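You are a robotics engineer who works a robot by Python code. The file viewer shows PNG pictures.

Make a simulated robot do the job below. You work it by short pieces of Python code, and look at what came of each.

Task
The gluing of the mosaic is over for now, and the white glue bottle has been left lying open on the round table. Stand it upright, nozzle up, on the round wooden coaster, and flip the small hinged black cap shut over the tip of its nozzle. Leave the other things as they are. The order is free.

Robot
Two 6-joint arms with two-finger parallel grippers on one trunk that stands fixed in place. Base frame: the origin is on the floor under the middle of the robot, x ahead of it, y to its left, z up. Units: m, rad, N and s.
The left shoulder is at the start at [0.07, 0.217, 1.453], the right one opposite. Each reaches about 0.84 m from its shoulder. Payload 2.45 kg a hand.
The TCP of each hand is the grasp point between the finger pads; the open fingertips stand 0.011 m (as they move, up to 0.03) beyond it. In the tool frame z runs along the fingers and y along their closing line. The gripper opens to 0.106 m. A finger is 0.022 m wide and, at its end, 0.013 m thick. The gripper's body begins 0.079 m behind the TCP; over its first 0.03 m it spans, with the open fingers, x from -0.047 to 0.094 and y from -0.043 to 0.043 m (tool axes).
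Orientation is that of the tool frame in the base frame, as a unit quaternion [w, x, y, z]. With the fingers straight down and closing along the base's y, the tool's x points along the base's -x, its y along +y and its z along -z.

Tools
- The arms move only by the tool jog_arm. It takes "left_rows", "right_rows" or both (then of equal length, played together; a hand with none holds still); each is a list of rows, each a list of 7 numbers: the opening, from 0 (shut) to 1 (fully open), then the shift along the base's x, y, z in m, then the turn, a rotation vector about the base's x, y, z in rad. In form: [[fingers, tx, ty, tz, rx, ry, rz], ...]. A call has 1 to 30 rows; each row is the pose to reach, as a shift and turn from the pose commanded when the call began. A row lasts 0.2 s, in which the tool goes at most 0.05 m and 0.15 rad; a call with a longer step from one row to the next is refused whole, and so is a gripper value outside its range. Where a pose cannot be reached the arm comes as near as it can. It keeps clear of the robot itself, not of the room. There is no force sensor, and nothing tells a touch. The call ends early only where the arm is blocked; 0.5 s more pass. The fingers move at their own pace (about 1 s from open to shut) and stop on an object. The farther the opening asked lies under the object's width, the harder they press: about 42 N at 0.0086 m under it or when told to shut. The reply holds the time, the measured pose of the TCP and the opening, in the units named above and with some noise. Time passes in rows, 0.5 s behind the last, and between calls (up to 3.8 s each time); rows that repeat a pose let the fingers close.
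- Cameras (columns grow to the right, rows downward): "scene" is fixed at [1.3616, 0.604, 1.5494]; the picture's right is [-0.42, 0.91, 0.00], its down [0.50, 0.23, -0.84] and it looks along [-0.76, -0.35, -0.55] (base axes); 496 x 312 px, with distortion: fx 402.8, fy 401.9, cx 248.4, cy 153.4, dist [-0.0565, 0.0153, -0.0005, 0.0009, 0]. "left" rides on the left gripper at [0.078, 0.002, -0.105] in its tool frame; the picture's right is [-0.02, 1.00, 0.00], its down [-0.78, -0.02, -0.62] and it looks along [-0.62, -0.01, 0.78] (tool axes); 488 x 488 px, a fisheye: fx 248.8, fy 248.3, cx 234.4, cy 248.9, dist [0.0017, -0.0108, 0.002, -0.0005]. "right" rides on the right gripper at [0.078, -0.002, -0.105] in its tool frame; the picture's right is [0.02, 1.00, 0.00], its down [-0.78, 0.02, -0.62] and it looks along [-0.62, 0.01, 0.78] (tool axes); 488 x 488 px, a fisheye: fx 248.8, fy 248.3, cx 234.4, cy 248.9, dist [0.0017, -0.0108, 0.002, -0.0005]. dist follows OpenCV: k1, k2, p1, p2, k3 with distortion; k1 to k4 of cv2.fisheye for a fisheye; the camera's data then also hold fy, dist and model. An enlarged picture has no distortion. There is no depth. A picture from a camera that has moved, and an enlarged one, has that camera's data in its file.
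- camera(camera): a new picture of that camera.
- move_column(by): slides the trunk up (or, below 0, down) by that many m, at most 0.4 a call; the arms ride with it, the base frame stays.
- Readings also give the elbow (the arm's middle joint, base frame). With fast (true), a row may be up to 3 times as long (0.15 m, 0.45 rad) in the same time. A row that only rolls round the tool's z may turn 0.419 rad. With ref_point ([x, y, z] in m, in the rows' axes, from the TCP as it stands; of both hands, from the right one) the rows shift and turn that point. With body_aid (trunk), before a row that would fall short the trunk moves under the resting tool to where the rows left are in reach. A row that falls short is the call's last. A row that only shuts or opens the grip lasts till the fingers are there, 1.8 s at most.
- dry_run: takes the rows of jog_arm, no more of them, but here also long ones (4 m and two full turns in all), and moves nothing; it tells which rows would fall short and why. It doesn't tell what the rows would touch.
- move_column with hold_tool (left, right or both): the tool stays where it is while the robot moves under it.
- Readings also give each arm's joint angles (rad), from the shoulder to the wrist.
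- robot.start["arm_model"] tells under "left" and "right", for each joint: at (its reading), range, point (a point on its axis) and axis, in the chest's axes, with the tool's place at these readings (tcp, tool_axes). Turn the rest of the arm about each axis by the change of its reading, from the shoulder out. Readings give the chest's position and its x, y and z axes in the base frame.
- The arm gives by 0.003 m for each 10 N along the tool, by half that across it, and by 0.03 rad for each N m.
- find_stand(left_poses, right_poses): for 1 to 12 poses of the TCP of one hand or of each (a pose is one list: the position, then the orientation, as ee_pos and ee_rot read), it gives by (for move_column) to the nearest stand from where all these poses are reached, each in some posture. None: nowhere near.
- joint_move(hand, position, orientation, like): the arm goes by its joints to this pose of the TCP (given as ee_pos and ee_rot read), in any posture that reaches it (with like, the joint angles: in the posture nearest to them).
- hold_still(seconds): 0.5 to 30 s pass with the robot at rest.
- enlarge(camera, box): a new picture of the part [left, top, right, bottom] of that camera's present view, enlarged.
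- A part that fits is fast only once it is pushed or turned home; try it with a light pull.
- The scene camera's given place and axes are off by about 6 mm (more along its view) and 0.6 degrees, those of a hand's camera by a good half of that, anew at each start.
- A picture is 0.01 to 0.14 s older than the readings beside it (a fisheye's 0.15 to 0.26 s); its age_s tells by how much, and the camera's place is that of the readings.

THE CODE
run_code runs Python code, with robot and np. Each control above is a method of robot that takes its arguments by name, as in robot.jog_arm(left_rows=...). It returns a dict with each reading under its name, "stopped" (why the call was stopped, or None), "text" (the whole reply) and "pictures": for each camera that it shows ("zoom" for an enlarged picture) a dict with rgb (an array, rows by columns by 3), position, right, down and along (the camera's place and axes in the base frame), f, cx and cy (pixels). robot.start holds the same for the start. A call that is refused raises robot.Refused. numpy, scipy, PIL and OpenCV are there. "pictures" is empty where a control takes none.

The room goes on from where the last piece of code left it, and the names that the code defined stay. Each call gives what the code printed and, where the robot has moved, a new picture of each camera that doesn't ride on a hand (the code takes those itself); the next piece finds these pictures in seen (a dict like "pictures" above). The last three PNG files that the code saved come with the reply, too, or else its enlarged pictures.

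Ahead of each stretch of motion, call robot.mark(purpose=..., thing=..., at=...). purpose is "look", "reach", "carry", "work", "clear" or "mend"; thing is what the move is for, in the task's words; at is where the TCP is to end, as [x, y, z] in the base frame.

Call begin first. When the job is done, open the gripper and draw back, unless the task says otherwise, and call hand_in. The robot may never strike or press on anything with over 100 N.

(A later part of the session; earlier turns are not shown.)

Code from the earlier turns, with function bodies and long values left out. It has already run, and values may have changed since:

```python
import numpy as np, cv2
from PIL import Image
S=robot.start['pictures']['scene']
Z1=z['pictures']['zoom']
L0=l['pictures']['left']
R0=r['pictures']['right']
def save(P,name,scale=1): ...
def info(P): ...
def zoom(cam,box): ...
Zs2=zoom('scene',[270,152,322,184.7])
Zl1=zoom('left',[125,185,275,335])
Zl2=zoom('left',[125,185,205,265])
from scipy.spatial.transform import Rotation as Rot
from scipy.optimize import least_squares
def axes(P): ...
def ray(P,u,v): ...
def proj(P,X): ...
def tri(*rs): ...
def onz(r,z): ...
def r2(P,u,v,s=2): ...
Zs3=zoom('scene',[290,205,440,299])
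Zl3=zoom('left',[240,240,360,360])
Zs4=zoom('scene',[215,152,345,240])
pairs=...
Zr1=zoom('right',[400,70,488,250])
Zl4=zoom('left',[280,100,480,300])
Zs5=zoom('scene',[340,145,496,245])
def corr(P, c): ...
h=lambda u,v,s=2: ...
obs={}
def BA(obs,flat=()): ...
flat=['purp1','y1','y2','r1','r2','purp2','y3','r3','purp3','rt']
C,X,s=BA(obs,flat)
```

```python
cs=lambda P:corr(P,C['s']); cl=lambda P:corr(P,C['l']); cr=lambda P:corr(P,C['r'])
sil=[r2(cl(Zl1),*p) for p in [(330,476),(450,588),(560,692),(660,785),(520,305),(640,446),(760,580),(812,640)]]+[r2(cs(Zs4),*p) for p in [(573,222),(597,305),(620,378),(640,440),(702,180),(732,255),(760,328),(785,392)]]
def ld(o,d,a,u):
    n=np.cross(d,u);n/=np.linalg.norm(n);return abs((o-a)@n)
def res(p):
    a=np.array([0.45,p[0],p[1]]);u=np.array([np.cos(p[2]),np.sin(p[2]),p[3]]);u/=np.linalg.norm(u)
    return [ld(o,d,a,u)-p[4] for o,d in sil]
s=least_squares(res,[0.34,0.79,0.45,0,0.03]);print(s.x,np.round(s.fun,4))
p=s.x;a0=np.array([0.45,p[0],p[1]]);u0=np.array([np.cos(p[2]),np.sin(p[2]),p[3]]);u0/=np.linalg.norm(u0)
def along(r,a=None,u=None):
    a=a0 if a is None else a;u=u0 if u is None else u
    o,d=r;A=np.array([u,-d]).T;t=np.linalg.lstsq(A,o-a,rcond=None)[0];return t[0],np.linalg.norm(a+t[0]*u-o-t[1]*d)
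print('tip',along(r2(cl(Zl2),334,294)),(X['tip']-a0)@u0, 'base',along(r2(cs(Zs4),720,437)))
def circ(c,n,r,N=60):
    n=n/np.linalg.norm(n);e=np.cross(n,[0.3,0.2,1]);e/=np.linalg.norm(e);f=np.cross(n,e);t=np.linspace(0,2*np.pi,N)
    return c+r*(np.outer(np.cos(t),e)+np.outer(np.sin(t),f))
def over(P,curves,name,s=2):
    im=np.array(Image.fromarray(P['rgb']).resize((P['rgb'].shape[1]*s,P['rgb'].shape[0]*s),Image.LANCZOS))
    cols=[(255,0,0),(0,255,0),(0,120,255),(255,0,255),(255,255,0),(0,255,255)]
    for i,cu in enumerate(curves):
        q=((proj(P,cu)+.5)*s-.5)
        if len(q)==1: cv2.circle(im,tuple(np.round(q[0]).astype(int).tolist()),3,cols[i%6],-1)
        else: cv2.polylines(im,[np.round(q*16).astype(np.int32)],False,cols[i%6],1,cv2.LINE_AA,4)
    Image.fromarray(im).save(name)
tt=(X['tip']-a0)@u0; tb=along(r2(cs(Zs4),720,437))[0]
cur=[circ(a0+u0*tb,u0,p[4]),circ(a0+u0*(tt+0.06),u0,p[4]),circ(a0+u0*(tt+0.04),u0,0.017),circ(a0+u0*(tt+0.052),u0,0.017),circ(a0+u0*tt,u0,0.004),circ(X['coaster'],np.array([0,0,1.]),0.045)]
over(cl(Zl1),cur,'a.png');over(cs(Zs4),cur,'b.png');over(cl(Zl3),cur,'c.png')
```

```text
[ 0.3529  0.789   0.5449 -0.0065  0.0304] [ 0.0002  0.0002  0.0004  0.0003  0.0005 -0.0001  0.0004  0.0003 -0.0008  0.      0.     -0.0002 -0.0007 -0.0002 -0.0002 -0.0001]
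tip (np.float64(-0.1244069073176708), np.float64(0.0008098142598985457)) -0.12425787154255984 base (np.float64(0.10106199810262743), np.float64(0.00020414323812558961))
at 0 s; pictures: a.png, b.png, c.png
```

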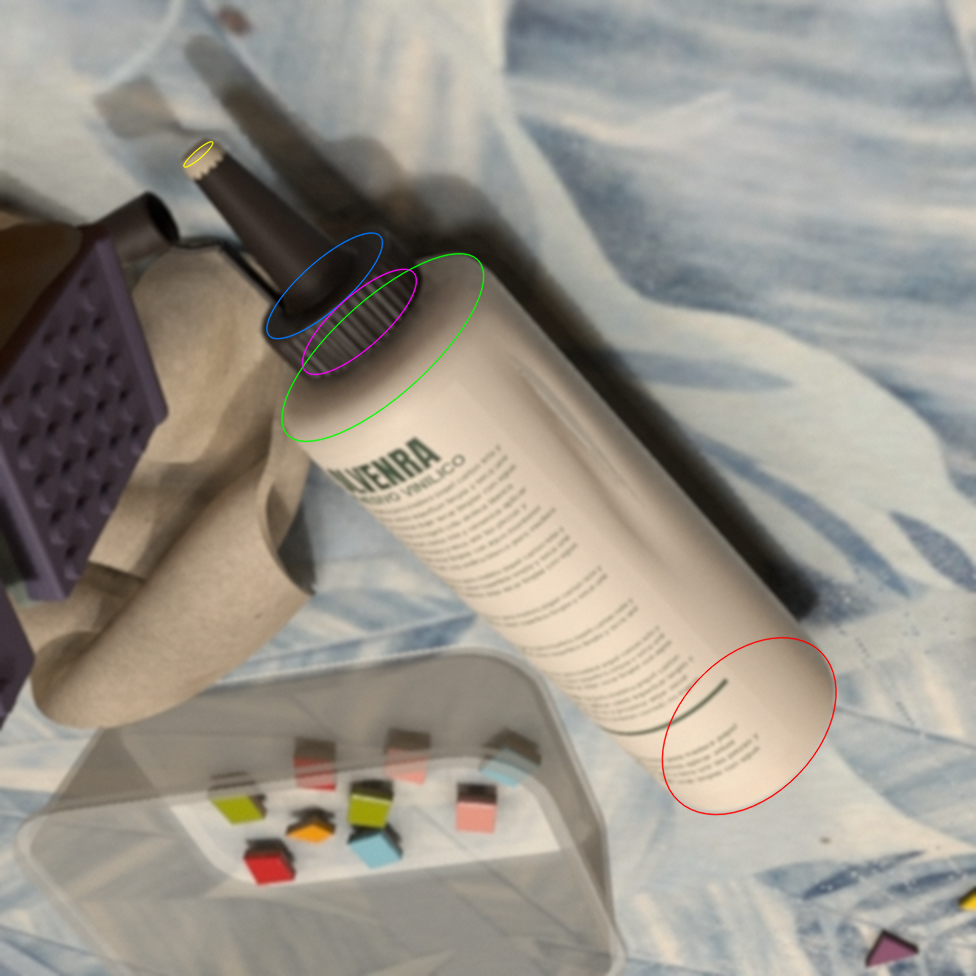

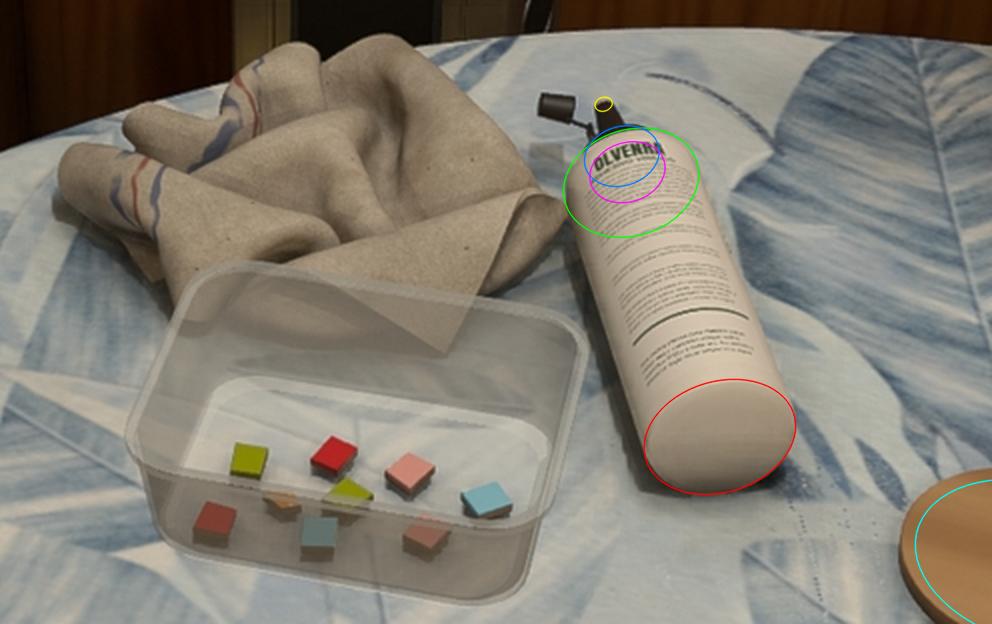

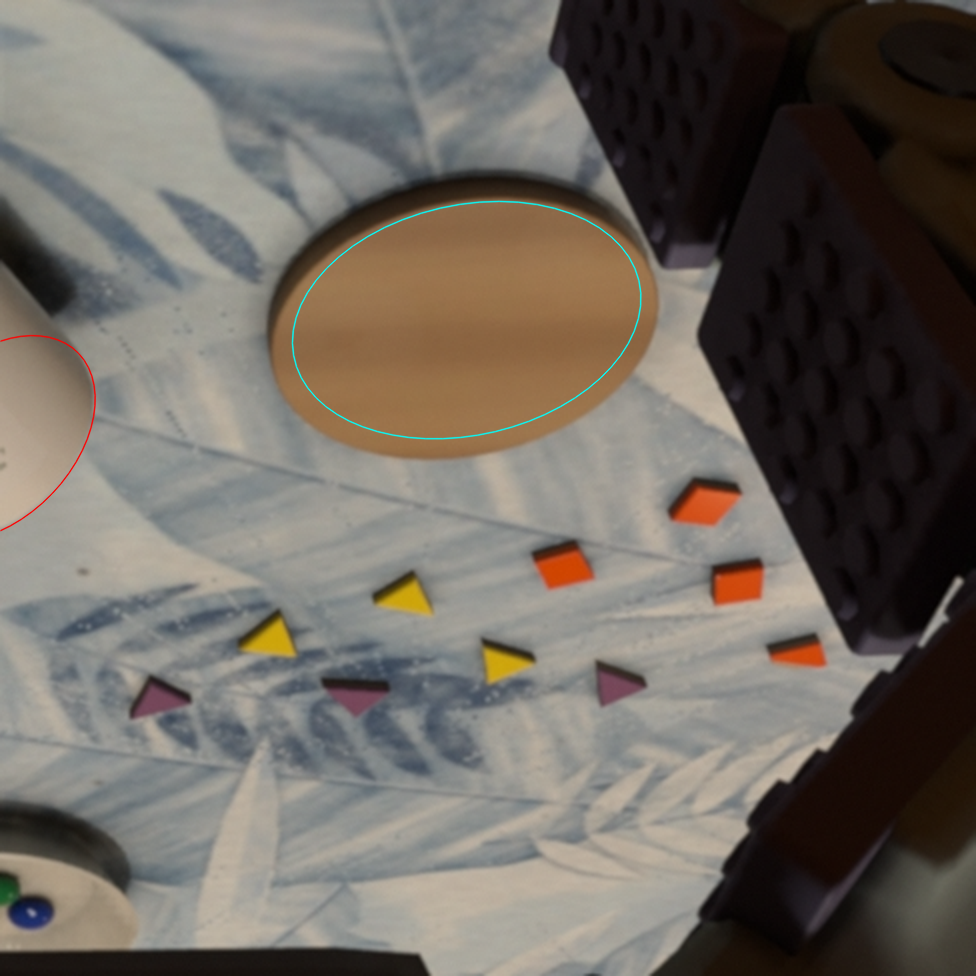

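```python
AM=robot.start['arm_model']
IDX=[0,1,3,4,5,6]
def fk(hand,q,dz=0,full=False):
    m=AM[hand];R=np.eye(3);t=np.zeros(3);pts=[];axs=[]
    for i in range(7):
        a=np.array(m['axis'][i]);p=np.array(m['point'][i])
        pts.append(R@p+t);axs.append(R@a)
        if np.linalg.norm(a)<.5: continue
        Ri=Rot.from_rotvec(a/np.linalg.norm(a)*(q[i]-m['at'][i])).as_matrix()
        t=t+R@(p-Ri@p);R=R@Ri
    CA=np.array(robot.start['chest axes']).T; cp=np.array(robot.start['chest position'])+[0,0,dz]
    P=CA@(R@np.array(m['tcp'])+t)+cp; Rt=CA@R@np.array(m['tool_axes']).T
    if full: return P,Rt,np.array(pts)@CA.T+cp,np.array(axs)@CA.T
    return P,Rt
def ik(hand,P,R,q0,dz=0,it=60):
    q=np.array(q0,float);rg=np.array(AM[hand]['range'])
    for _ in range(it):
        p,r,pts,axs=fk(hand,q,dz,True)
        e=np.r_[P-p,Rot.from_matrix(R@r.T).as_rotvec()*0.2]
        if np.linalg.norm(e)<1e-5:break
        J=np.array([np.r_[np.cross(axs[i],p-pts[i]),axs[i]*0.2] for i in IDX]).T
        d=J.T@np.linalg.solve(J@J.T+1e-5*np.eye(6),e);d*=min(1,0.3/np.abs(d).max())
        q[IDX]+=d;q=np.clip(q,rg[:,0],rg[:,1])
    return q,np.linalg.norm(e)
def margin(hand,q):
    rg=np.array(AM[hand]['range']);return np.minimum(q-rg[:,0],rg[:,1]-q)[IDX].min()
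def Rq(q): return Rot.from_quat([q[1],q[2],q[3],q[0]]).as_matrix()
def qR(R): x=Rot.from_matrix(R).as_quat();return [x[3],x[0],x[1],x[2]]
def frame(z,x):
    z=np.array(z,float);z/=np.linalg.norm(z);x=np.array(x,float);x=x-z*(x@z);x/=np.linalg.norm(x);return np.array([x,np.cross(z,x),z]).T
d2r=np.pi/180; EZ=np.array([0,0,1.])
az=lambda a:np.array([np.cos(a*d2r),np.sin(a*d2r),0])
n0=-u0.copy();n0[2]=0;n0/=np.linalg.norm(n0)
B0=a0+u0*tb; B0[2]=0.789
print(n0,B0,fk('left',AM['left']['at']))
qL0=np.array(AM['left']['at']);qR0=np.array(AM['right']['at'])
CO=np.array([0.529,0.530,0.766])
def Rgr(al): return frame(-EZ*np.cos(al*d2r)-n0*np.sin(al*d2r),n0)
def Rup(psi,al): return frame(az(psi)*np.cos(al*d2r)-EZ*np.sin(al*d2r),EZ)
def seg(P0,R0,P1,R1,N):
    w=Rot.from_matrix(R1@R0.T).as_rotvec()
    return [(P0+(P1-P0)*t,Rot.from_rotvec(w*t).as_matrix()@R0) for t in np.linspace(0,1,N+1)[1:]]
def follow(hand,path,q,dz):
    qs=[];em=0
    for P,R in path:
        q,e=ik(hand,P,R,q,dz);qs.append(q);em=max(em,e)
    return np.array(qs),em
sg=0.09
G=B0+n0*sg
for al in (10,20,30):
  for dz in (0,-0.12,-0.2,-0.3):
    qs,e=follow('left',seg(*fk('left',qL0,dz),G,Rgr(al),10),qL0,dz);qg=qs[-1]
    path=seg(G,Rgr(al),G+[0,0,.08],Rgr(al),3)+seg(G+[0,0,.08],Rgr(al),np.array([0.45,0.15,0.95]),Rup(-70,al),20)
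    q2,e2=follow('left',path,qg,dz)
    out=[]
    for psi in (0,20,40,60):
        Pc=CO+[0,0,sg]
        path=[(np.array([0.45,0.15,0.95])*(1-t)+(Pc+[0,0,.04])*t,Rup(-70+(psi+70)*t,al)) for t in np.linspace(0,1,25)]+[(Pc,Rup(psi,al))]
        q3,e3=follow('left',path,q2[-1],dz)
        out.append((psi,round(e3,3),np.round(q3[-1][IDX],2).tolist(),round(np.abs(np.diff(q3,axis=0)).max(),2)))
    print(al,dz,'grasp',round(e,4),np.round(qg[IDX],2),'hold',round(e2,4),np.round(q2[-1][IDX],2))
    for o in out: print('      ',o)
```

```text
[-0.8552 -0.5184  0.    ] [0.5364 0.4053 0.789 ] (array([0.2705, 0.4002, 0.9673]), array([[-1.    ,  0.    ,  0.0005],
       [-0.    ,  1.    , -0.0006],
       [-0.0005, -0.0006, -1.    ]]))
10 0 grasp 0.0 [ 0.21  0.23  0.86  0.18 -0.93  0.42] hold 0.0 [ 0.05  0.27  0.99  1.81 -1.33  1.09]
       (0, np.float64(0.086), [0.37, 0.43, 0.08, 2.82, -1.03, 0.63], np.float64(0.24))
       (20, np.float64(0.138), [0.22, 0.36, 0.33, 2.86, -0.76, 0.3], np.float64(0.26))
       (40, np.float64(0.27), [0.18, 0.26, 0.33, 2.86, -0.82, -0.05], np.float64(0.16))
       (60, np.float64(0.399), [0.11, 0.14, 0.33, 2.86, -1.02, -0.25], np.float64(0.3))
10 -0.12 grasp 0.0 [ 0.03  0.34  1.46  0.26 -1.35  0.52] hold 0.0 [-0.14  0.42  1.57  1.86 -1.21  1.48]
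       (0, np.float64(0.05), [0.01, 0.62, 0.81, 2.86, -0.62, 0.76], np.float64(0.25))
       (20, np.float64(0.245), [-0.09, 0.52, 0.95, 2.86, -0.43, 0.03], np.float64(0.17))
       (40, np.float64(0.363), [-0.07, 0.35, 0.82, 2.86, -0.67, -0.43], np.float64(0.23))
       (60, np.float64(0.45), [-0.04, 0.17, 0.66, 2.86, -1.0, -0.55], np.float64(0.39))
10 -0.2 grasp 0.0 [ 0.02  0.44  1.7   0.35 -1.56  0.59] hold 0.0 [-0.18  0.57  1.82  1.92 -1.1   1.7 ]
       (0, np.float64(0.152), [-0.25, 0.83, 1.23, 2.86, -0.39, 0.7], np.float64(0.14))
       (20, np.float64(0.339), [-0.28, 0.68, 1.24, 2.86, -0.36, -0.28], np.float64(0.16))
       (40, np.float64(0.424), [-0.25, 0.43, 1.12, 2.86, -0.63, -0.64], np.float64(0.26))
       (60, np.float64(0.483), [-0.19, 0.19, 0.97, 2.86, -0.98, -0.74], np.float64(0.44))
10 -0.3 grasp 0.0 [ 0.09  0.59  1.91  0.52 -1.81  0.71] hold 0.0029 [-0.16  0.86  2.05  2.08 -0.92  1.91]
       (0, np.float64(0.351), [-0.93, 1.58, 1.25, 2.86, -0.72, 0.5], np.float64(0.37))
       (20, np.float64(0.493), [-1.0, 1.5, 1.23, 2.86, -0.81, 0.23], np.float64(0.43))
       (40, np.float64(0.643), [-1.0, 1.44, 1.15, 2.86, -0.9, -0.24], np.float64(0.55))
       (60, np.float64(0.616), [-1.15, 2.57, 1.7, 0.63, -1.35, -0.19], np.float64(2.26))
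20 0 grasp 0.0 [ 0.09  0.21  0.99  0.04 -0.78  0.54] hold 0.0 [-0.02  0.29  1.21  1.62 -1.23  1.29]
       (0, np.float64(0.055), [0.38, 0.46, 0.13, 2.69, -0.84, 0.72], np.float64(0.26))
       (20, np.float64(0.119), [0.4, 0.39, 0.1, 2.86, -0.65, 0.27], np.float64(0.54))
       (40, np.float64(0.294), [0.37, 0.26, 0.19, 2.86, -0.75, -0.15], np.float64(0.33))
       (60, np.float64(0.412), [0.42, 0.12, 0.03, 2.86, -1.15, -0.36], np.float64(0.42))
20 -0.12 grasp 0.0 [-0.08  0.32  1.56  0.13 -1.19  0.59] hold 0.0 [-0.15  0.45  1.69  1.65 -1.18  1.68]
       (0, np.float64(0.0), [-0.08, 0.69, 1.01, 2.68, -0.38, 1.1], np.float64(0.2))
       (20, np.float64(0.358), [-0.14, 0.58, 1.12, 2.86, -0.17, -0.37], np.float64(0.65))
       (40, np.float64(0.358), [-0.06, 0.44, 1.26, -0.99, -0.52, 3.0], np.float64(1.51))
       (60, np.float64(0.364), [0.12, 0.3, 1.13, -1.06, -0.86, 3.0], np.float64(0.84))
20 -0.2 grasp 0.0 [-0.09  0.42  1.81  0.22 -1.41  0.65] hold 0.0 [-0.16  0.61  1.91  1.72 -1.11  1.9 ]
       (0, np.float64(0.145), [-0.3, 0.93, 1.37, 2.86, -0.17, 1.16], np.float64(0.48))
       (20, np.float64(0.437), [-0.3, 0.73, 1.33, 2.86, -0.2, -0.84], np.float64(0.29))
       (40, np.float64(0.477), [-0.29, 0.45, 1.2, 2.86, -0.52, -0.91], np.float64(0.67))
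       (60, np.float64(0.045), [0.03, 0.39, 1.47, 2.33, 0.96, 1.43], np.float64(0.82))
20 -0.3 grasp 0.0 [-0.03  0.6   2.03  0.39 -1.66  0.76] hold 0.0 [-0.1   0.9   2.11  1.88 -0.98  2.14]
       (0, np.float64(0.328), [-0.61, 1.42, 1.36, 2.86, -0.53, 0.73], np.float64(0.54))
       (20, np.float64(0.479), [-0.98, 1.59, 1.26, 2.86, -0.65, -0.06], np.float64(0.62))
       (40, np.float64(0.574), [-1.08, 1.56, 1.31, 2.86, -0.64, 0.03], np.float64(0.52))
       (60, np.float64(0.651), [-1.14, 2.57, 1.75, 0.65, -1.18, -0.31], np.float64(1.92))
30 0 grasp 0.0 [ 0.01  0.18  1.04 -0.18 -0.61  0.71] hold 0.0 [-0.06  0.28  1.37  1.39 -1.2   1.49]
       (0, np.float64(0.026), [0.49, 0.49, 0.03, 2.48, -0.72, 0.83], np.float64(0.55))
       (20, np.float64(0.055), [0.26, 0.43, 0.45, 2.86, -0.26, 0.54], np.float64(0.71))
       (40, np.float64(0.465), [0.26, 0.33, 0.56, -1.58, -0.31, 3.0], np.float64(0.67))
       (60, np.float64(0.471), [0.52, 0.24, 0.21, -1.5, -0.6, 3.0], np.float64(0.61))
30 -0.12 grasp 0.0 [-0.17  0.28  1.61 -0.04 -1.01  0.67] hold 0.0 [-0.13  0.44  1.8   1.42 -1.23  1.87]
       (0, np.float64(0.0), [-0.11, 0.75, 1.14, 1.97, -0.3, 1.86], np.float64(0.32))
       (20, np.float64(0.204), [-0.15, 0.66, 1.31, -0.02, -0.24, 3.0], np.float64(0.21))
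       (40, np.float64(0.276), [-0.06, 0.5, 1.35, -0.49, -0.6, 3.0], np.float64(0.24))
       (60, np.float64(0.314), [0.11, 0.35, 1.23, -0.71, -0.91, 3.0], np.float64(0.25))
30 -0.2 grasp 0.0 [-0.2   0.38  1.88  0.05 -1.25  0.7 ] hold 0.0 [-0.11  0.6   1.99  1.5  -1.21  2.1 ]
       (0, np.float64(0.151), [-0.3, 1.01, 1.44, 1.63, -0.19, 2.52], np.float64(0.87))
       (20, np.float64(0.083), [-1.15, 2.21, 1.62, 2.67, 0.83, 2.97], np.float64(1.59))
       (40, np.float64(0.363), [-0.14, 0.67, 1.63, -0.26, -0.81, 3.0], np.float64(0.75))
       (60, np.float64(0.281), [0.05, 0.45, 1.52, -0.52, -1.11, 3.0], np.float64(0.52))
30 -0.3 grasp 0.0 [-0.15  0.58  2.12  0.22 -1.52  0.8 ] hold 0.0 [ 0.01  0.85  2.15  1.65 -1.16  2.36]
       (0, np.float64(0.289), [-0.68, 1.66, 1.68, 1.84, 0.18, 2.91], np.float64(2.26))
       (20, np.float64(0.415), [-0.58, 1.57, 1.83, -0.06, -0.57, 3.0], np.float64(1.02))
       (40, np.float64(0.136), [-0.87, 2.12, 1.93, 2.86, 0.96, 2.45], np.float64(1.25))
       (60, np.float64(0.272), [-0.96, 2.41, 2.06, 2.86, 0.96, 2.63], np.float64(2.05))
at 0 s; pictures: none, as the robot has not moved
```

```python
rng=np.random.default_rng(0)
def allik(hand,P,R,dz,N=24):
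    rg=np.array(AM[hand]['range']);sol=[]
    for _ in range(N):
        q=rg[:,0]+rng.random(7)*(rg[:,1]-rg[:,0]);q[0]=rng.uniform(-.5,.8);q[1]=rng.uniform(0,1.);q[3]=rng.uniform(.8,2)
        q,e=ik(hand,P,R,q,dz,40)
        if e<1e-3 and not any(np.abs(q-s).max()<.05 for s in sol): sol.append(q)
    return sol
import time;t0=time.time()
for al in (10,25,40):
  for dz in (-0.05,-0.15,-0.3):
    for psi in (-20,0,20,40,60,80):
        so=allik('left',CO+[0,0,sg],Rup(psi,al),dz,10)
        print(al,dz,psi,[np.round(s[IDX],2).tolist() for s in so])
print(time.time()-t0)
```

```text
10 -0.05 -20 []
10 -0.05 0 []
10 -0.05 20 []
10 -0.05 40 [[0.25, 0.3, 0.51, 0.97, 0.65, 2.74], [0.25, 0.3, 0.51, -2.17, -0.65, -0.4]]
10 -0.05 60 []
10 -0.05 80 []
10 -0.15 -20 [[0.3, 0.69, 0.4, 2.5, -1.12, 0.98]]
10 -0.15 0 [[-0.1, 0.69, 1.01, -0.09, 0.51, -2.38]]
10 -0.15 20 [[-0.17, 0.59, 1.23, -2.0, -0.3, -0.44], [-0.17, 0.59, 1.23, 1.14, 0.3, 2.7]]
10 -0.15 40 [[-0.08, 0.43, 1.27, 1.79, 0.57, 1.96], [-0.08, 0.43, 1.27, -1.35, -0.57, -1.18]]
10 -0.15 60 [[0.1, 0.28, 1.13, -1.31, -0.9, -1.3], [0.1, 0.28, 1.13, 1.84, 0.9, 1.84]]
10 -0.15 80 [[0.4, 0.19, 0.76, -1.34, -1.21, -1.21]]
10 -0.3 -20 []
10 -0.3 0 [[-0.64, 1.38, 1.6, -1.71, -0.47, -0.06]]
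10 -0.3 20 [[-0.5, 1.16, 1.77, -0.82, -0.57, -1.09], [-0.5, 1.16, 1.77, 2.32, 0.58, 2.06]]
10 -0.3 40 [[-0.24, 0.77, 1.8, -0.66, -0.86, -1.62], [-0.24, 0.77, 1.8, 2.48, 0.86, 1.52]]
10 -0.3 60 [[-0.0, 0.46, 1.69, -0.87, -1.13, -1.77]]
10 -0.3 80 [[0.25, 0.28, 1.43, -1.1, -1.38, -1.73]]
25 -0.05 -20 []
25 -0.05 0 [[0.18, 0.56, 0.56, 2.52, -0.56, 1.03], [0.18, 0.56, 0.56, -0.63, 0.56, -2.12]]
25 -0.05 20 [[0.03, 0.49, 0.88, -2.63, -0.13, 0.07]]
25 -0.05 40 [[0.08, 0.37, 0.93, -1.23, -0.4, -1.28], [0.08, 0.37, 0.93, 1.91, 0.4, 1.86]]
25 -0.05 60 [[0.27, 0.26, 0.75, 1.95, 0.73, 1.89], [0.27, 0.26, 0.75, -1.19, -0.73, -1.26]]
25 -0.05 80 []
25 -0.15 -20 [[0.06, 0.8, 0.86, -0.88, 0.8, -1.76], [0.06, 0.8, 0.86, 2.26, -0.8, 1.39]]
25 -0.15 0 [[-0.18, 0.8, 1.22, -0.84, 0.25, -1.54], [-0.18, 0.8, 1.22, 2.3, -0.25, 1.61]]
25 -0.15 20 [[-0.21, 0.7, 1.4, 2.78, 0.24, 1.18], [-0.21, 0.7, 1.4, -0.36, -0.24, -1.96]]
25 -0.15 40 [[-0.11, 0.53, 1.43, -0.6, -0.63, -1.8], [-0.11, 0.53, 1.43, 2.55, 0.63, 1.34]]
25 -0.15 60 [[0.07, 0.36, 1.32, -0.79, -0.95, -1.68], [0.07, 0.36, 1.32, 2.35, 0.95, 1.46]]
25 -0.15 80 [[0.32, 0.25, 1.04, -0.93, -1.22, -1.51]]
25 -0.3 -20 [[-0.71, 1.64, 1.4, 0.53, 0.54, -2.2], [-0.57, 1.51, 1.4, 0.17, 0.5, -1.97], [-0.71, 1.64, 1.4, -2.62, -0.54, 0.94]]
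25 -0.3 0 []
25 -0.3 20 []
25 -0.3 40 [[-0.22, 0.95, 1.87, -0.15, -0.99, -1.83], [-0.96, 2.19, 1.87, 0.09, -1.03, -0.55]]
25 -0.3 60 [[0.05, 0.57, 1.77, -0.45, -1.3, -1.95]]
25 -0.3 80 [[0.28, 0.36, 1.54, -0.75, -1.51, -1.88]]
40 -0.05 -20 []
40 -0.05 0 [[0.11, 0.62, 0.82, -1.49, 0.44, -1.21], [0.11, 0.62, 0.82, 1.65, -0.44, 1.94]]
40 -0.05 20 [[0.03, 0.55, 1.03, 0.48, -0.28, -2.98], [0.03, 0.55, 1.03, -2.66, 0.28, 0.16]]
40 -0.05 40 [[0.09, 0.44, 1.06, -0.31, -0.51, -2.11], [0.09, 0.44, 1.06, 2.83, 0.51, 1.03]]
40 -0.05 60 [[0.23, 0.34, 0.94, -0.59, -0.78, -1.75], [0.23, 0.34, 0.93, 2.55, 0.78, 1.39]]
40 -0.05 80 [[0.51, 0.26, 0.57, -0.76, -0.97, -1.43]]
40 -0.15 -20 [[0.04, 0.86, 1.03, 1.79, -0.77, 1.88]]
40 -0.15 0 [[-0.14, 0.87, 1.31, 1.3, -0.43, 2.65], [-0.14, 0.87, 1.31, -1.84, 0.43, -0.49]]
40 -0.15 20 [[-0.15, 0.78, 1.46, 0.38, -0.52, -2.6], [-0.15, 0.78, 1.46, -2.76, 0.52, 0.54]]
40 -0.15 40 [[-0.05, 0.62, 1.48, -0.07, -0.81, -2.18]]
40 -0.15 60 [[0.11, 0.45, 1.39, -0.35, -1.08, -1.94]]
40 -0.15 80 [[0.31, 0.34, 1.17, -0.54, -1.29, -1.72]]
40 -0.3 -20 []
40 -0.3 0 []
40 -0.3 20 []
40 -0.3 40 [[-0.11, 1.04, 1.85, 0.28, -1.12, -2.04], [-0.77, 2.1, 1.85, 0.44, -0.76, -0.96]]
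40 -0.3 60 [[0.14, 0.68, 1.76, -0.08, -1.46, -2.04], [-0.93, 2.46, 1.76, 0.86, -0.84, -0.68]]
40 -0.3 80 [[0.35, 0.47, 1.56, -0.39, -1.66, -1.94]]
18.907123565673828
at 0 s; pictures: none, as the robot has not moved
```

```python
Zr2=zoom('right',[40,200,170,330]); save(Zr2,'a.png',2)
Zl5=zoom('left',[290,110,450,230]); save(Zl5,'b.png',2); print(Zl5['rgb'].shape)
Zs6=zoom('scene',[300,20,400,140]); save(Zs6,'c.png',2)
print('tub corner',tri(r2(cs(Zs4),583,325),r2(cl(Zl1),520,668)), tri(r2(cs(Zs4),583,325),r2(cr(Zr1),822,775)))
print('cloth fold',tri(r2(cs(Zs4),528,190),r2(cl(Zl1),262,500)), tri(r2(cs(Zs4),528,190),r2(cr(Zr1),900,535)))
print('cloth corner',tri(r2(cs(Zs4),447,354),r2(cl(Zl1),312,592)),onz(r2(cs(Zs4),447,354),0.76),onz(r2(cl(Zl1),312,592),0.76))
for p in [(565,205),(540,255),(500,290)]: print(p,onz(r2(cs(Zs4),*p),0.76),onz(r2(cs(Zs4),*p),0.78))
```

```text
(488, 488, 3)
tub corner (array([0.5039, 0.3389, 0.7958]), [0.003, 0.003]) (array([0.5236, 0.34  , 0.8099]), [0.0031, 0.0031])
cloth fold (array([0.4338, 0.2854, 0.8011]), [0.0003, 0.0003]) (array([0.4088, 0.2778, 0.7832]), [0.0018, 0.0018])
cloth corner (array([0.5055, 0.2767, 0.7615]), [0.0011, 0.0011]) [0.5043 0.2773 0.76  ] [0.5075 0.2748 0.76  ]
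(565, 205) [0.3858 0.287  0.76  ] [0.4107 0.295  0.78  ]
(540, 255) [0.4247 0.2895 0.76  ] [0.4486 0.2974 0.78  ]
(500, 290) [0.455  0.2822 0.76  ] [0.4782 0.2903 0.78  ]
at 0 s; pictures: a.png, b.png, c.png
```

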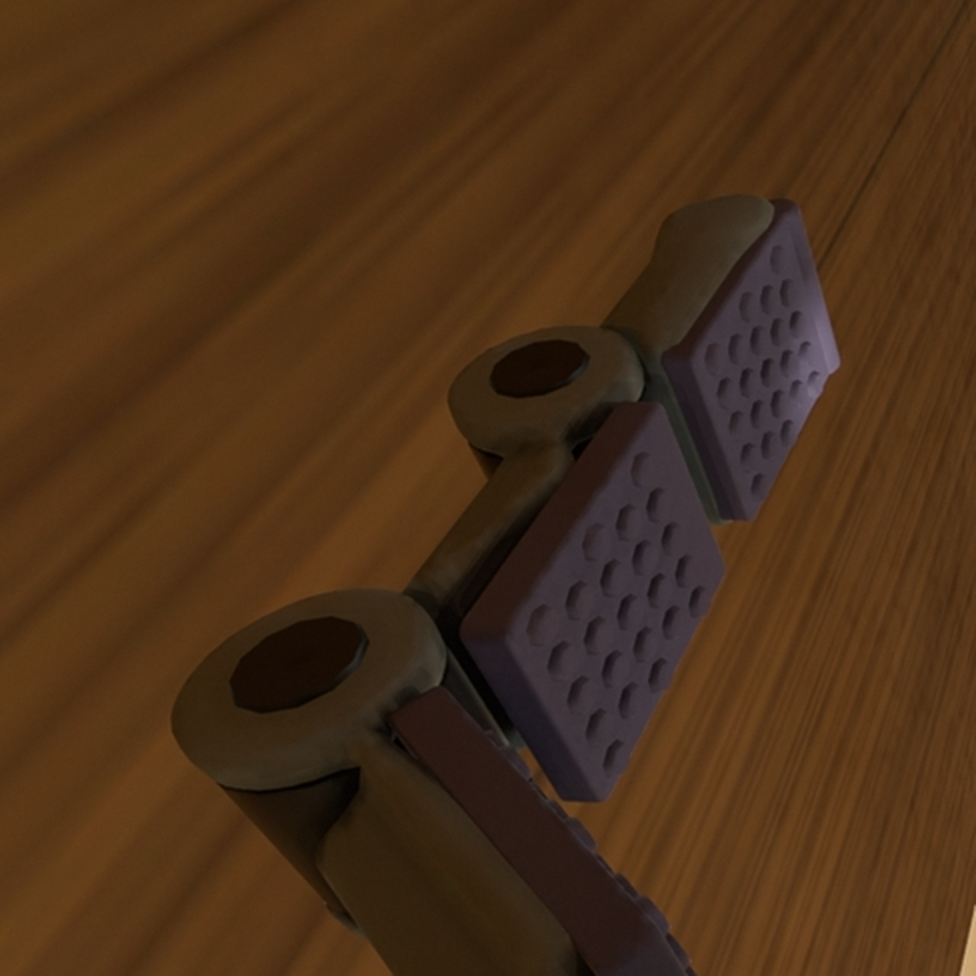

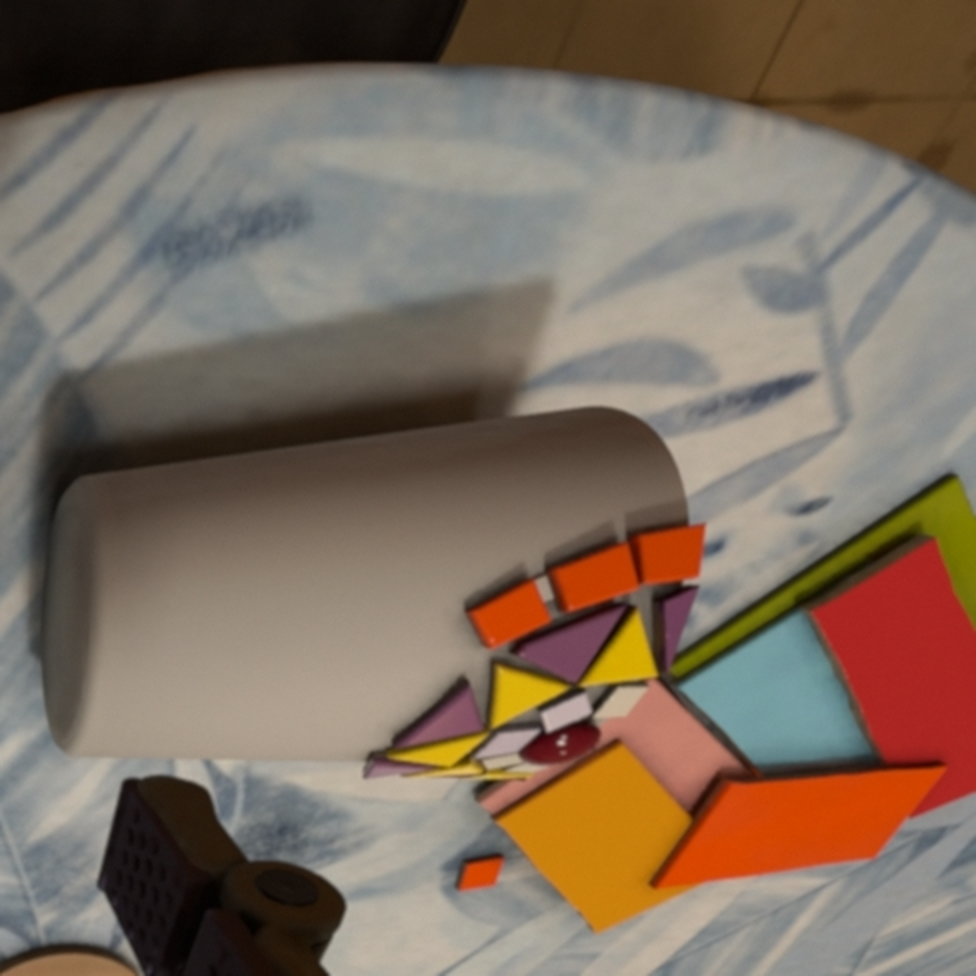

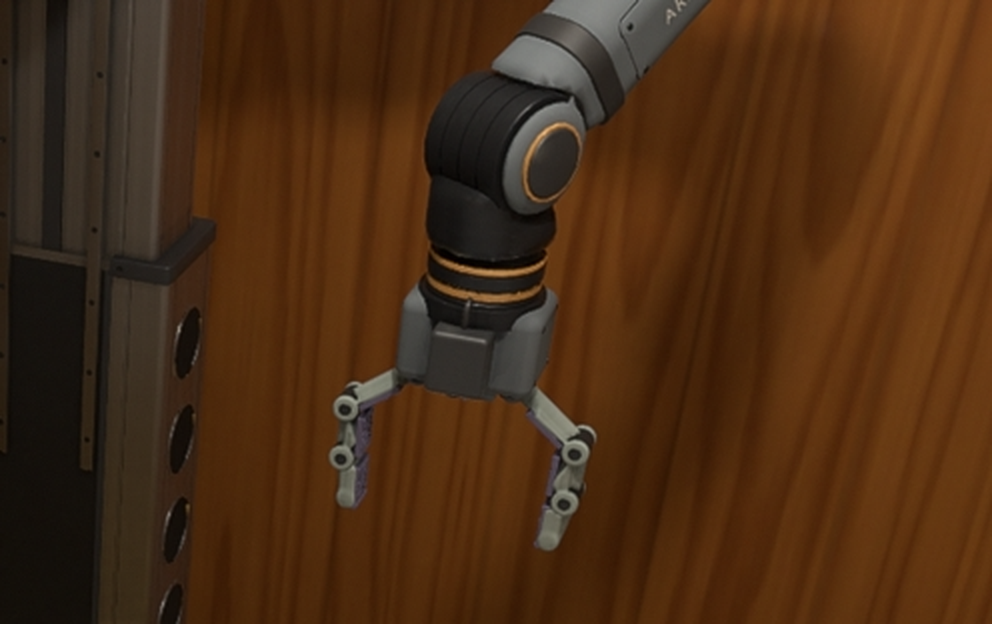

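```python
PR=np.array(robot.start['right_ee_pos']);RR=Rq(robot.start['right_ee_rot'])
PL=np.array(robot.start['left_ee_pos']);RL=Rq(robot.start['left_ee_rot'])
def tool_on(r,P,R,ax,val):
    o,d=r;o=R.T@(o-P);d=R.T@d;return np.round(o+d*(val-o[ax])/d[ax],4)
for nm,p in {'tip near':(795,202),'tip far':(840,365),'dist base near':(685,360),'dist base far':(748,518),'mid top near':(662,405),'mid top far':(724,570),'mid base near':(503,645),'mid base far':(603,800)}.items():
    print(nm,tool_on(r2(Zr2,*p),PR,RR,1,-0.053))
for nm,p in {'outer tip':(668,215),'knuckle1':(540,368),'knuckle1 out':(448,400),'knuckle2':(298,664),'k2 out':(172,715)}.items():
    print(nm,tool_on(r2(Zr2,*p),PR,RR,0,0.011))
for p in [(346,503),(548,548),(341,458),(564,503),(345,407),(574,453)]:
    print(p,tool_on(r2(cs(Zs6),*p),PL,RL,0,-0.011))
# vase
silv=[r2(cl(Zl5),*p) for p in [(100,475),(300,447),(560,410),(90,757),(330,760)]]+[r2(cs(Zs5),*p) for p in [(160,75),(330,86),(135,247),(260,277),(400,308)]]
def resv(p):
    a=np.array([p[0],0.55,p[1]]);u=np.array([p[2],1,p[3]]);u/=np.linalg.norm(u)
    return [ld(o,d,a,u)-(p[4]+p[5]*along((o,d),a,u)[0]) for o,d in silv]
s=least_squares(resv,[0.3,0.8,0,0,0.05,0]);print(s.x,np.round(s.fun,4));pv=s.x
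av=np.array([pv[0],0.55,pv[1]]);uv=np.array([pv[2],1,pv[3]]);uv/=np.linalg.norm(uv)
print([av+uv*along(r2(cs(Zs5),*p),av,uv)[0] for p in [(130,160),(438,190)]])
```

```text
tip near [ 0.0101 -0.053   0.0073]
tip far [-0.0115 -0.053   0.0075]
dist base near [ 0.0114 -0.053  -0.021 ]
dist base far [-0.0082 -0.053  -0.0202]
mid top near [ 0.0109 -0.053  -0.0262]
mid top far [-0.0084 -0.053  -0.0267]
mid base near [ 0.0116 -0.053  -0.0516]
mid base far [-0.0073 -0.053  -0.0509]
outer tip [ 0.011  -0.064   0.0029]
knuckle1 [ 0.011  -0.065  -0.0218]
knuckle1 out [ 0.011  -0.0704 -0.0262]
knuckle2 [ 0.011  -0.0658 -0.0528]
k2 out [ 0.011  -0.0711 -0.0568]
(346, 503) [-0.011  -0.0598  0.0092]
(548, 548) [-0.011   0.0612  0.011 ]
(341, 458) [-0.011  -0.0658 -0.0197]
(564, 503) [-0.011   0.0655 -0.0196]
(345, 407) [-0.011  -0.0668 -0.0528]
(574, 453) [-0.011   0.066  -0.0516]
[ 0.29    0.8057 -0.0629  0.0726  0.0482  0.0648] [-0.0003 -0.0004 -0.0005 -0.0001 -0.0011  0.0002  0.0012  0.0001  0.0008  0.0002]
[array([0.294 , 0.4858, 0.8011]), array([0.2848, 0.6327, 0.8117])]
at 0 s; pictures: none, as the robot has not moved
```

```python
print('wall',[onz(ray(cr(R0),*p),0) for p in [(182,60),(184,160),(189,260)]])
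print('tub rim',[onz(r2(cl(Zl1),*p),0.81) for p in [(100,730),(470,648),(545,690)]],[onz(r2(cs(Zs4),*p),0.81) for p in [(215,263),(560,310),(587,335)]])
sg=0.10; off=0.012
def tcp(Gp,R): return Gp-R[:,2]*off
G=B0+n0*sg
for al in (20,25):
  for dz in (-0.12,-0.15):
    Rg=Rgr(al)
    qs,e=follow('left',seg(*fk('left',qL0,dz),tcp(G,Rg),Rg,10),qL0,dz);qg=qs[-1]
    H=np.array([0.44,0.17,0.96]);Rh=Rup(-95,al)
    path=seg(G,Rg,G+[0,0,.08],Rg,3)+seg(G+[0,0,.08],Rg,H,Rh,20)
    q2,e2=follow('left',[(tcp(p,r),r) for p,r in path],qg,dz)
    print(al,dz,'grasp',round(e,4),np.round(qg[IDX],2),'hold',round(e2,4),np.round(q2[-1][IDX],2))
    for psi in (-30,-20,-10,0):
        Pc=CO+[0,0,sg]
        path=[(H*(1-t)+(Pc+[0,0,.05])*t,Rup(-95+(psi+95)*t,al)) for t in np.linspace(0,1,25)]+[(Pc,Rup(psi,al)),(Pc-Rup(psi,al)[:,2]*0.07,Rup(psi,al))]
        q3,e3=follow('left',[(tcp(p,r),r) for p,r in path],q2[-1],dz)
        pts=fk('left',q3[-2],dz,True)[2]
        print('     ',psi,round(e3,3),np.round(q3[-2][IDX],2),np.round(q3[-1][IDX],2),round(np.abs(np.diff(q3,axis=0)).max(),2),'wrist',pts[5],'elbow',pts[3])
    T=H+[0,0,0.225-sg]
    Rr=Rup(95,5)
    for Pr in (T+[-0.02,-0.08,-0.03],T+[-0.02,0,-0.03],T+[-0.047,0,0.003]):
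        qr,er=follow('right',seg(*fk('right',qR0,dz),Pr,Rr,20),qR0,dz)
        pts=fk('right',qr[-1],dz,True)[2]
        print('   right',round(er,4),np.round(qr[-1][IDX],2),'elbow',pts[3],'min elbow y',min(fk('right',q,dz,True)[2][3][1] for q in qr))
```

```text
wall [array([ 0.3418, -0.439 ,  0.    ]), array([ 0.8179, -0.4457,  0.    ]), array([ 1.4421, -0.4684,  0.    ])]
tub rim [array([0.5095, 0.2267, 0.81  ]), array([0.4788, 0.3329, 0.81  ]), array([0.4958, 0.351 , 0.81  ])] [array([0.5463, 0.1889, 0.81  ]), array([0.5145, 0.3291, 0.81  ]), array([0.5246, 0.3443, 0.81  ])]
20 -0.12 grasp 0.0 [-0.12  0.32  1.65  0.12 -1.23  0.61] hold 0.0 [ 0.15  0.44  1.38  1.65 -1.72  1.49]
      -30 0.029 [ 0.57  0.71  0.07  2.1  -1.33  1.  ] [ 0.51  0.82  0.04  2.15 -1.42  0.97] 0.6 wrist [0.3409 0.6205 0.9462] elbow [0.2158 0.4104 1.1582]
      -20 0.0 [ 0.13  0.74  0.66  2.39 -0.93  1.18] [-0.21  0.91  0.92  2.72 -0.87  1.13] 0.34 wrist [0.3268 0.6036 0.9444] elbow [0.1276 0.4188 1.1202]
      -10 0.05 [-0.07  0.76  0.94  2.57 -0.61  1.19] [-0.43  0.96  1.19  2.86 -0.56  0.95] 0.36 wrist [0.3171 0.5674 0.9444] elbow [0.0842 0.4213 1.1152]
      0 0.151 [-0.17  0.74  1.13  2.77 -0.33  1.08] [-0.54  0.96  1.33  2.86 -0.38  0.55] 0.53 wrist [0.3138 0.5301 0.9444] elbow [0.0605 0.4184 1.1121]
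   right 0.0335 [ 0.06 -0.31  1.67  1.19 -1.7   1.72] elbow [ 0.1158 -0.1246  1.0522] min elbow y -0.21364191758854023
   right 0.0727 [ 0.06 -0.4   1.58  0.95 -1.67  1.63] elbow [ 0.1164 -0.0999  1.0616] min elbow y -0.2104578144496436
   right 0.1265 [-0.04 -0.4   1.78  0.84 -1.8   1.68] elbow [ 0.0884 -0.0999  1.0582] min elbow y -0.21040643999963698
20 -0.15 grasp 0.0 [-0.14  0.36  1.74  0.15 -1.31  0.63] hold 0.0 [ 0.14  0.48  1.47  1.7  -1.72  1.58]
      -30 0.0 [ 0.31  0.78  0.47  2.22 -1.19  1.18] [ 0.02  0.93  0.69  2.48 -1.18  1.19] 0.38 wrist [0.3427 0.6376 0.9444] elbow [0.1629 0.4262 1.111 ]
      -20 0.004 [ 0.    0.82  0.87  2.45 -0.83  1.27] [-0.35  1.02  1.07  2.86 -0.79  1.12] 0.41 wrist [0.3268 0.6036 0.9444] elbow [0.0988 0.4352 1.1007]
      -10 0.112 [-0.17  0.84  1.1   2.63 -0.53  1.25] [-0.56  1.1   1.28  2.86 -0.55  0.83] 0.42 wrist [0.3171 0.5674 0.9444] elbow [0.0657 0.439  1.1027]
      0 0.219 [-0.26  0.83  1.26  2.86 -0.25  1.09] [-0.67  1.11  1.37  2.86 -0.45  0.43] 0.66 wrist [0.3138 0.5301 0.9444] elbow [0.0468 0.4373 1.102 ]
   right 0.042 [ 0.07 -0.34  1.74  1.17 -1.73  1.8 ] elbow [ 0.1188 -0.1163  1.0256] min elbow y -0.21363479146280043
   right 0.0935 [ 0.07 -0.4   1.66  0.91 -1.72  1.7 ] elbow [ 0.1172 -0.0999  1.0318] min elbow y -0.21044181795740322
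   right 0.149 [-0.02 -0.4   1.86  0.8  -1.86  1.75] elbow [ 0.0928 -0.0999  1.0286] min elbow y -0.2103903156997127
25 -0.12 grasp 0.0 [-0.18  0.3   1.68  0.04 -1.14  0.64] hold 0.0 [ 0.14  0.45  1.45  1.58 -1.71  1.54]
      -30 0.978 [ 0.55  0.73  0.14  2.02 -1.24  1.06] [ 2.56  1.43  0.08 -2.61 -2.01  3.  ] 4.63 wrist [0.3491 0.6322 0.9631] elbow [0.2101 0.4161 1.16  ]
      -20 0.0 [ 0.07  0.78  0.78  2.29 -0.84  1.32] [-0.28  0.98  1.04  2.67 -0.77  1.24] 0.39 wrist [0.334  0.601  0.9628] elbow [0.1145 0.4261 1.1241]
      -10 0.042 [-0.1   0.79  1.03  2.39 -0.54  1.39] [-0.49  1.04  1.28  2.86 -0.45  1.05] 0.47 wrist [0.3246 0.5661 0.9628] elbow [0.0786 0.429  1.1223]
      0 0.164 [-0.19  0.78  1.19  2.43 -0.27  1.46] [-0.59  1.05  1.41  2.86 -0.27  0.55] 0.9 wrist [0.3215 0.53   0.9628] elbow [0.0581 0.4266 1.12  ]
   right 0.0335 [ 0.06 -0.31  1.67  1.19 -1.7   1.72] elbow [ 0.1158 -0.1246  1.0522] min elbow y -0.21364191758854023
   right 0.0727 [ 0.06 -0.4   1.58  0.95 -1.67  1.63] elbow [ 0.1164 -0.0999  1.0616] min elbow y -0.2104578144496436
   right 0.1265 [-0.04 -0.4   1.78  0.84 -1.8   1.68] elbow [ 0.0884 -0.0999  1.0582] min elbow y -0.21040643999963698
25 -0.15 grasp 0.0 [-0.19  0.34  1.78  0.07 -1.23  0.66] hold 0.0 [ 0.14  0.49  1.54  1.63 -1.71  1.63]
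      -30 0.0 [ 0.22  0.82  0.65  2.17 -1.09  1.31] [-0.08  0.99  0.84  2.47 -1.06  1.29] 0.3 wrist [0.3493 0.6338 0.9628] elbow [0.1418 0.4338 1.1102]
      -20 0.001 [-0.04  0.86  0.96  2.34 -0.76  1.41] [-0.42  1.11  1.16  2.86 -0.69  1.2 ] 0.53 wrist [0.334  0.601  0.9628] elbow [0.0919 0.4426 1.108 ]
      -10 0.126 [-0.19  0.88  1.17  2.43 -0.47  1.47] [-0.64  1.22  1.34  2.86 -0.46  0.85] 0.62 wrist [0.3246 0.5661 0.9628] elbow [0.0632 0.447  1.1119]
      0 0.251 [-0.27  0.88  1.32  2.43 -0.19  1.57] [-0.76  1.26  1.4   2.86 -0.41  0.42] 1.16 wrist [0.3215 0.53   0.9628] elbow [0.0467 0.4459 1.1119]
   right 0.042 [ 0.07 -0.34  1.74  1.17 -1.73  1.8 ] elbow [ 0.1188 -0.1163  1.0256] min elbow y -0.21363479146280043
   right 0.0935 [ 0.07 -0.4   1.66  0.91 -1.72  1.7 ] elbow [ 0.1172 -0.0999  1.0318] min elbow y -0.21044181795740322
   right 0.149 [-0.02 -0.4   1.86  0.8  -1.86  1.75] elbow [ 0.0928 -0.0999  1.0286] min elbow y -0.2103903156997127
at 0 s; pictures: none, as the robot has not moved
```

```python
for al in (20,25,30):
  for dz in (-0.14,):
    Rg=Rgr(al)
    qs,e=follow('left',seg(*fk('left',qL0,dz),tcp(G,Rg),Rg,10),qL0,dz);qg=qs[-1]
    H=np.array([0.42,0.09,0.97]);Rh=Rup(-85,al)
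    path=seg(G,Rg,G+[0,0,.08],Rg,3)+seg(G+[0,0,.08],Rg,H,Rh,20)
    q2,e2=follow('left',[(tcp(p,r),r) for p,r in path],qg,dz)
    print(al,dz,'grasp',round(e,4),np.round(qg[IDX],2),'hold',round(e2,4),np.round(q2[-1][IDX],2))
    for psi in (-25,-15,-5,25,35,45):
        Pc=CO+[0,0,sg];Rc=Rup(psi,al)
        q0=[0,.8,0,1,2.2,-.7,1.4] if psi<0 else [-0.1,.5,0,1.3,2.2,.5,1.6]
        qc,ec=ik('left',tcp(Pc,Rc),Rc,q0,dz)
        qu,eu=ik('left',tcp(Pc,Rc)+[0,0,.05],Rc,qc,dz)
        qb,eb=ik('left',tcp(Pc,Rc)-Rc[:,2]*0.07+[0,0,.03],Rc,qc,dz)
        print('     ',psi,np.round([ec,eu,eb],3),np.round(qc[IDX],2),np.round(qu[IDX],2),np.round(qb[IDX],2),'wrist',fk('left',qc,dz,True)[2][5])
T=H+[0,0,0.225-sg]
for phi in (90,100):
    Rr=Rup(phi,5)
    for Pr in (T+[-0.02,-0.08,-0.03],T+[-0.02,-0.0,-0.03],T+[-0.047,-0.0,0.003]):
        qr,er=follow('right',seg(*fk('right',qR0,dz),Pr,Rr,20),qR0,dz)
        pts=fk('right',qr[-1],dz,True)[2]
        print('   right',phi,round(er,4),np.round(qr[-1][IDX],2),'elbow',pts[3],'wrist',pts[5])
```

```text
20 -0.14 grasp 0.0 [-0.13  0.35  1.71  0.14 -1.28  0.62] hold 0.0 [-0.07  0.35  1.79  1.55 -1.47  1.76]
      -25 [0. 0. 0.] [ 0.18  0.78  0.63  2.33 -1.03  1.21] [-0.03  0.91  0.95  2.46 -0.89  1.34] [-0.28  1.05  1.    2.79 -0.92  1.18] wrist [0.334  0.621  0.9444]
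      -15 [0.    0.    0.104] [-0.06  0.81  0.94  2.52 -0.7   1.25] [-0.22  0.96  1.18  2.67 -0.57  1.31] [-0.57  1.17  1.24  2.86 -0.65  0.92] wrist [0.3212 0.5857 0.9444]
      -5 [0.    0.018 0.231] [-0.19  0.81  1.14  2.7  -0.41  1.19] [-0.34  0.99  1.35  2.86 -0.29  1.14] [-0.77  1.27  1.31  2.86 -0.59  0.56] wrist [0.3146 0.5488 0.9444]
      25 [0. 0. 0.] [-0.24  0.65  1.44  2.31  0.33  1.62] [-0.33  0.8   1.62  2.56  0.45  1.52] [-0.61  0.94  1.84  2.39  0.63  1.84] wrist [0.334  0.4391 0.9444]
      35 [0. 0. 0.] [-0.18  0.55  1.46  2.34  0.53  1.53] [-0.25  0.67  1.64  2.55  0.65  1.43] [-0.47  0.71  1.86  2.47  0.77  1.56] wrist [0.3527 0.4066 0.9444]
      45 [0. 0. 0.] [-0.11  0.45  1.43  2.3   0.7   1.52] [-0.15  0.54  1.62  2.48  0.82  1.4 ] [-0.33  0.49  1.83  2.4   0.92  1.42] wrist [0.3768 0.3779 0.9444]
25 -0.14 grasp 0.0 [-0.19  0.32  1.75  0.06 -1.2   0.65] hold 0.0 [-0.06  0.34  1.85  1.45 -1.49  1.82]
      -25 [0. 0. 0.] [ 0.11  0.81  0.76  2.24 -0.95  1.34] [-0.06  0.95  1.02  2.36 -0.84  1.47] [-0.36  1.14  1.1   2.79 -0.82  1.26] wrist [0.3409 0.6177 0.9628]
      -15 [0.    0.    0.129] [-0.09  0.84  1.02  2.38 -0.64  1.42] [-0.24  1.01  1.23  2.51 -0.52  1.5 ] [-0.67  1.31  1.29  2.86 -0.58  0.92] wrist [0.3286 0.5837 0.9628]
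      -5 [0.    0.    0.313] [-0.21  0.85  1.21  2.44 -0.35  1.48] [-0.36  1.04  1.39  2.64 -0.23  1.5 ] [-1.    1.54  1.23  2.86 -0.72  0.55] wrist [0.3223 0.5481 0.9628]
      25 [0. 0. 0.] [-0.24  0.69  1.48  2.68  0.37  1.3 ] [-0.32  0.85  1.66  2.82  0.5   1.32] [-0.64  1.08  1.89  2.62  0.67  1.78] wrist [0.3409 0.4423 0.9628]
      35 [0. 0. 0.] [-0.18  0.59  1.5   2.6   0.57  1.33] [-0.24  0.72  1.67  2.76  0.7   1.3 ] [-0.47  0.8   1.91  2.68  0.83  1.48] wrist [0.359  0.411  0.9628]
      45 [0.    0.    0.009] [-0.1   0.48  1.48  2.51  0.75  1.37] [-0.15  0.58  1.65  2.66  0.87  1.29] [-0.32  0.56  1.88  2.59  0.96  1.33] wrist [0.3822 0.3833 0.9628]
30 -0.14 grasp 0.0 [-0.23  0.3   1.77 -0.03 -1.11  0.69] hold 0.0 [-0.05  0.32  1.89  1.35 -1.54  1.89]
      -25 [0. 0. 0.] [ 0.08  0.84  0.86  2.13 -0.89  1.48] [-0.08  0.99  1.08  2.23 -0.8   1.61] [-0.43  1.23  1.18  2.78 -0.74  1.34] wrist [0.3493 0.6138 0.9805]
      -15 [0.    0.    0.189] [-0.1   0.88  1.09  2.2  -0.6   1.62] [-0.25  1.05  1.28  2.31 -0.5   1.72] [-0.85  1.52  1.28  2.86 -0.62  0.88] wrist [0.3375 0.5813 0.9805]
      -5 [0.    0.    0.217] [-0.21  0.89  1.25  2.1  -0.34  1.85] [-0.36  1.09  1.43  2.19 -0.23  1.99] [-0.86  1.48  1.35  2.86 -0.52  0.76] wrist [0.3315 0.5473 0.9805]
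      25 [0.024 0.044 0.   ] [-0.24  0.72  1.52  2.86  0.44  1.06] [-0.31  0.9   1.68  2.86  0.56  1.16] [-0.67  1.24  1.92  2.81  0.7   1.78] wrist [0.3493 0.4458 0.9808]
      35 [0.    0.021 0.004] [-0.17  0.62  1.53  2.82  0.63  1.17] [-0.23  0.76  1.69  2.86  0.76  1.18] [-0.46  0.9   1.94  2.86  0.89  1.42] wrist [0.3665 0.4163 0.9805]
      45 [0.    0.    0.031] [-0.09  0.52  1.51  2.69  0.8   1.24] [-0.13  0.62  1.67  2.82  0.93  1.2 ] [-0.3   0.64  1.92  2.77  0.96  1.27] wrist [0.3888 0.3898 0.9805]
   right 90 0.0406 [-0.05 -0.05  1.93  1.44 -1.61  1.88] elbow [ 0.0837 -0.2021  1.0147] wrist [ 0.3999 -0.2062  1.0839]
   right 90 0.0387 [-0.07 -0.4   1.89  1.09 -1.71  1.78] elbow [ 0.0806 -0.0999  1.0378] wrist [ 0.3999 -0.1281  1.0831]
   right 90 0.0523 [-0.14 -0.4   2.06  1.01 -1.83  1.83] elbow [ 0.0596 -0.0999  1.0377] wrist [ 0.3718 -0.1485  1.1086]
   right 100 0.0575 [ 0.07 -0.05  1.79  1.49 -1.77  1.85] elbow [ 0.1204 -0.2007  1.0188] wrist [ 0.4375 -0.2029  1.0839]
   right 100 0.0538 [ 0.07 -0.35  1.75  1.18 -1.82  1.79] elbow [ 0.1174 -0.1133  1.0365] wrist [ 0.4375 -0.1229  1.0839]
   right 100 0.0693 [-0.01 -0.4   1.92  1.12 -1.91  1.87] elbow [ 0.097  -0.0999  1.039 ] wrist [ 0.4105 -0.1323  1.1131]
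at 0 s; pictures: none, as the robot has not moved
```

```python
cmd={'left':[PL.copy(),RL.copy(),1.0],'right':[PR.copy(),RR.copy(),1.0]}
last=robot.start
def meas(hand,r=None):
    r=r or last; return np.array(r[hand+'_ee_pos']),Rq(r[hand+'_ee_rot'])
def rows(hand,path):
    P0,R0,_=cmd[hand]
    return [[float(g),*map(float,P-P0),*map(float,Rot.from_matrix(R@R0.T).as_rotvec())] for P,R,g in path]
def steps(rw):
    a=np.array([[0]*7]+rw);r=Rot.from_rotvec(a[:,4:]);return np.linalg.norm(np.diff(a[:,1:4],axis=0),axis=1).max().round(4),(r[1:]*r[:-1].inv()).magnitude().max().round(3)
def go(left=None,right=None,dry=False):
    global last
    kw={}
    if left: kw['left_rows']=rows('left',left)
    if right: kw['right_rows']=rows('right',right)
    print({k:(len(v),steps(v)) for k,v in kw.items()})
    if dry: r=robot.dry_run(**kw);print(r['text']);return r
    r=robot.jog_arm(**kw);last=r
    for hd,p in (('left',left),('right',right)):
        if p:
            cmd[hd]=[p[-1][0].copy(),p[-1][1].copy(),p[-1][2]]
            P,R=meas(hd);print(hd,'pos',P,'err',P-cmd[hd][0],'rot err',Rot.from_matrix(R@cmd[hd][1].T).as_rotvec(),'open',r[hd+'_opening'],'q',r[hd+'_joint angles'])
    print('stopped',r['stopped'],'t',r['time'],'chest',r['chest position'])
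    return r
ease=lambda t:0.5-0.5*np.cos(np.pi*t)
def line(hand,P1,R1,g1,N):
    P0,R0,g0=cmd[hand];w=Rot.from_matrix(R1@R0.T).as_rotvec()
    return [(P0+(P1-P0)*ease(t),Rot.from_rotvec(w*ease(t)).as_matrix()@R0,g1) for t in np.linspace(0,1,N+1)[1:]]
al=25;dz=-0.14
Rg=Rgr(al);Pg=tcp(G,Rg);Ppre=Pg-Rg[:,2]*0.05
print(Pg,Ppre)
p1=line('left',Ppre-[0,0,dz],Rg,0.82,9)
go(left=p1,dry=True)
robot.mark(purpose='reach',thing='white glue bottle',at=Pg.tolist())
go(left=p1)
L1=robot.camera(camera='left')['pictures']['left'];save(L1,'a.png',2)
```

```text
[0.4466 0.3508 0.7999] [0.4285 0.3399 0.8452]
{'left_rows': (9, (np.float64(0.0292), np.float64(0.121)))}
every row is in reach
{'left_rows': (9, (np.float64(0.0292), np.float64(0.121)))}
left pos [0.4284 0.3375 0.987 ] err [-0.0001 -0.0024  0.0018] rot err [ 0.0012 -0.0049 -0.0016] open 0.0868 q [-0.269, 0.377, 0.0, 1.97, 0.084, -1.333, 0.707]
stopped None t 3.0 chest [0.0035, 0.0009, 1.453]
at 3 s; pictures: scene, a.png
```

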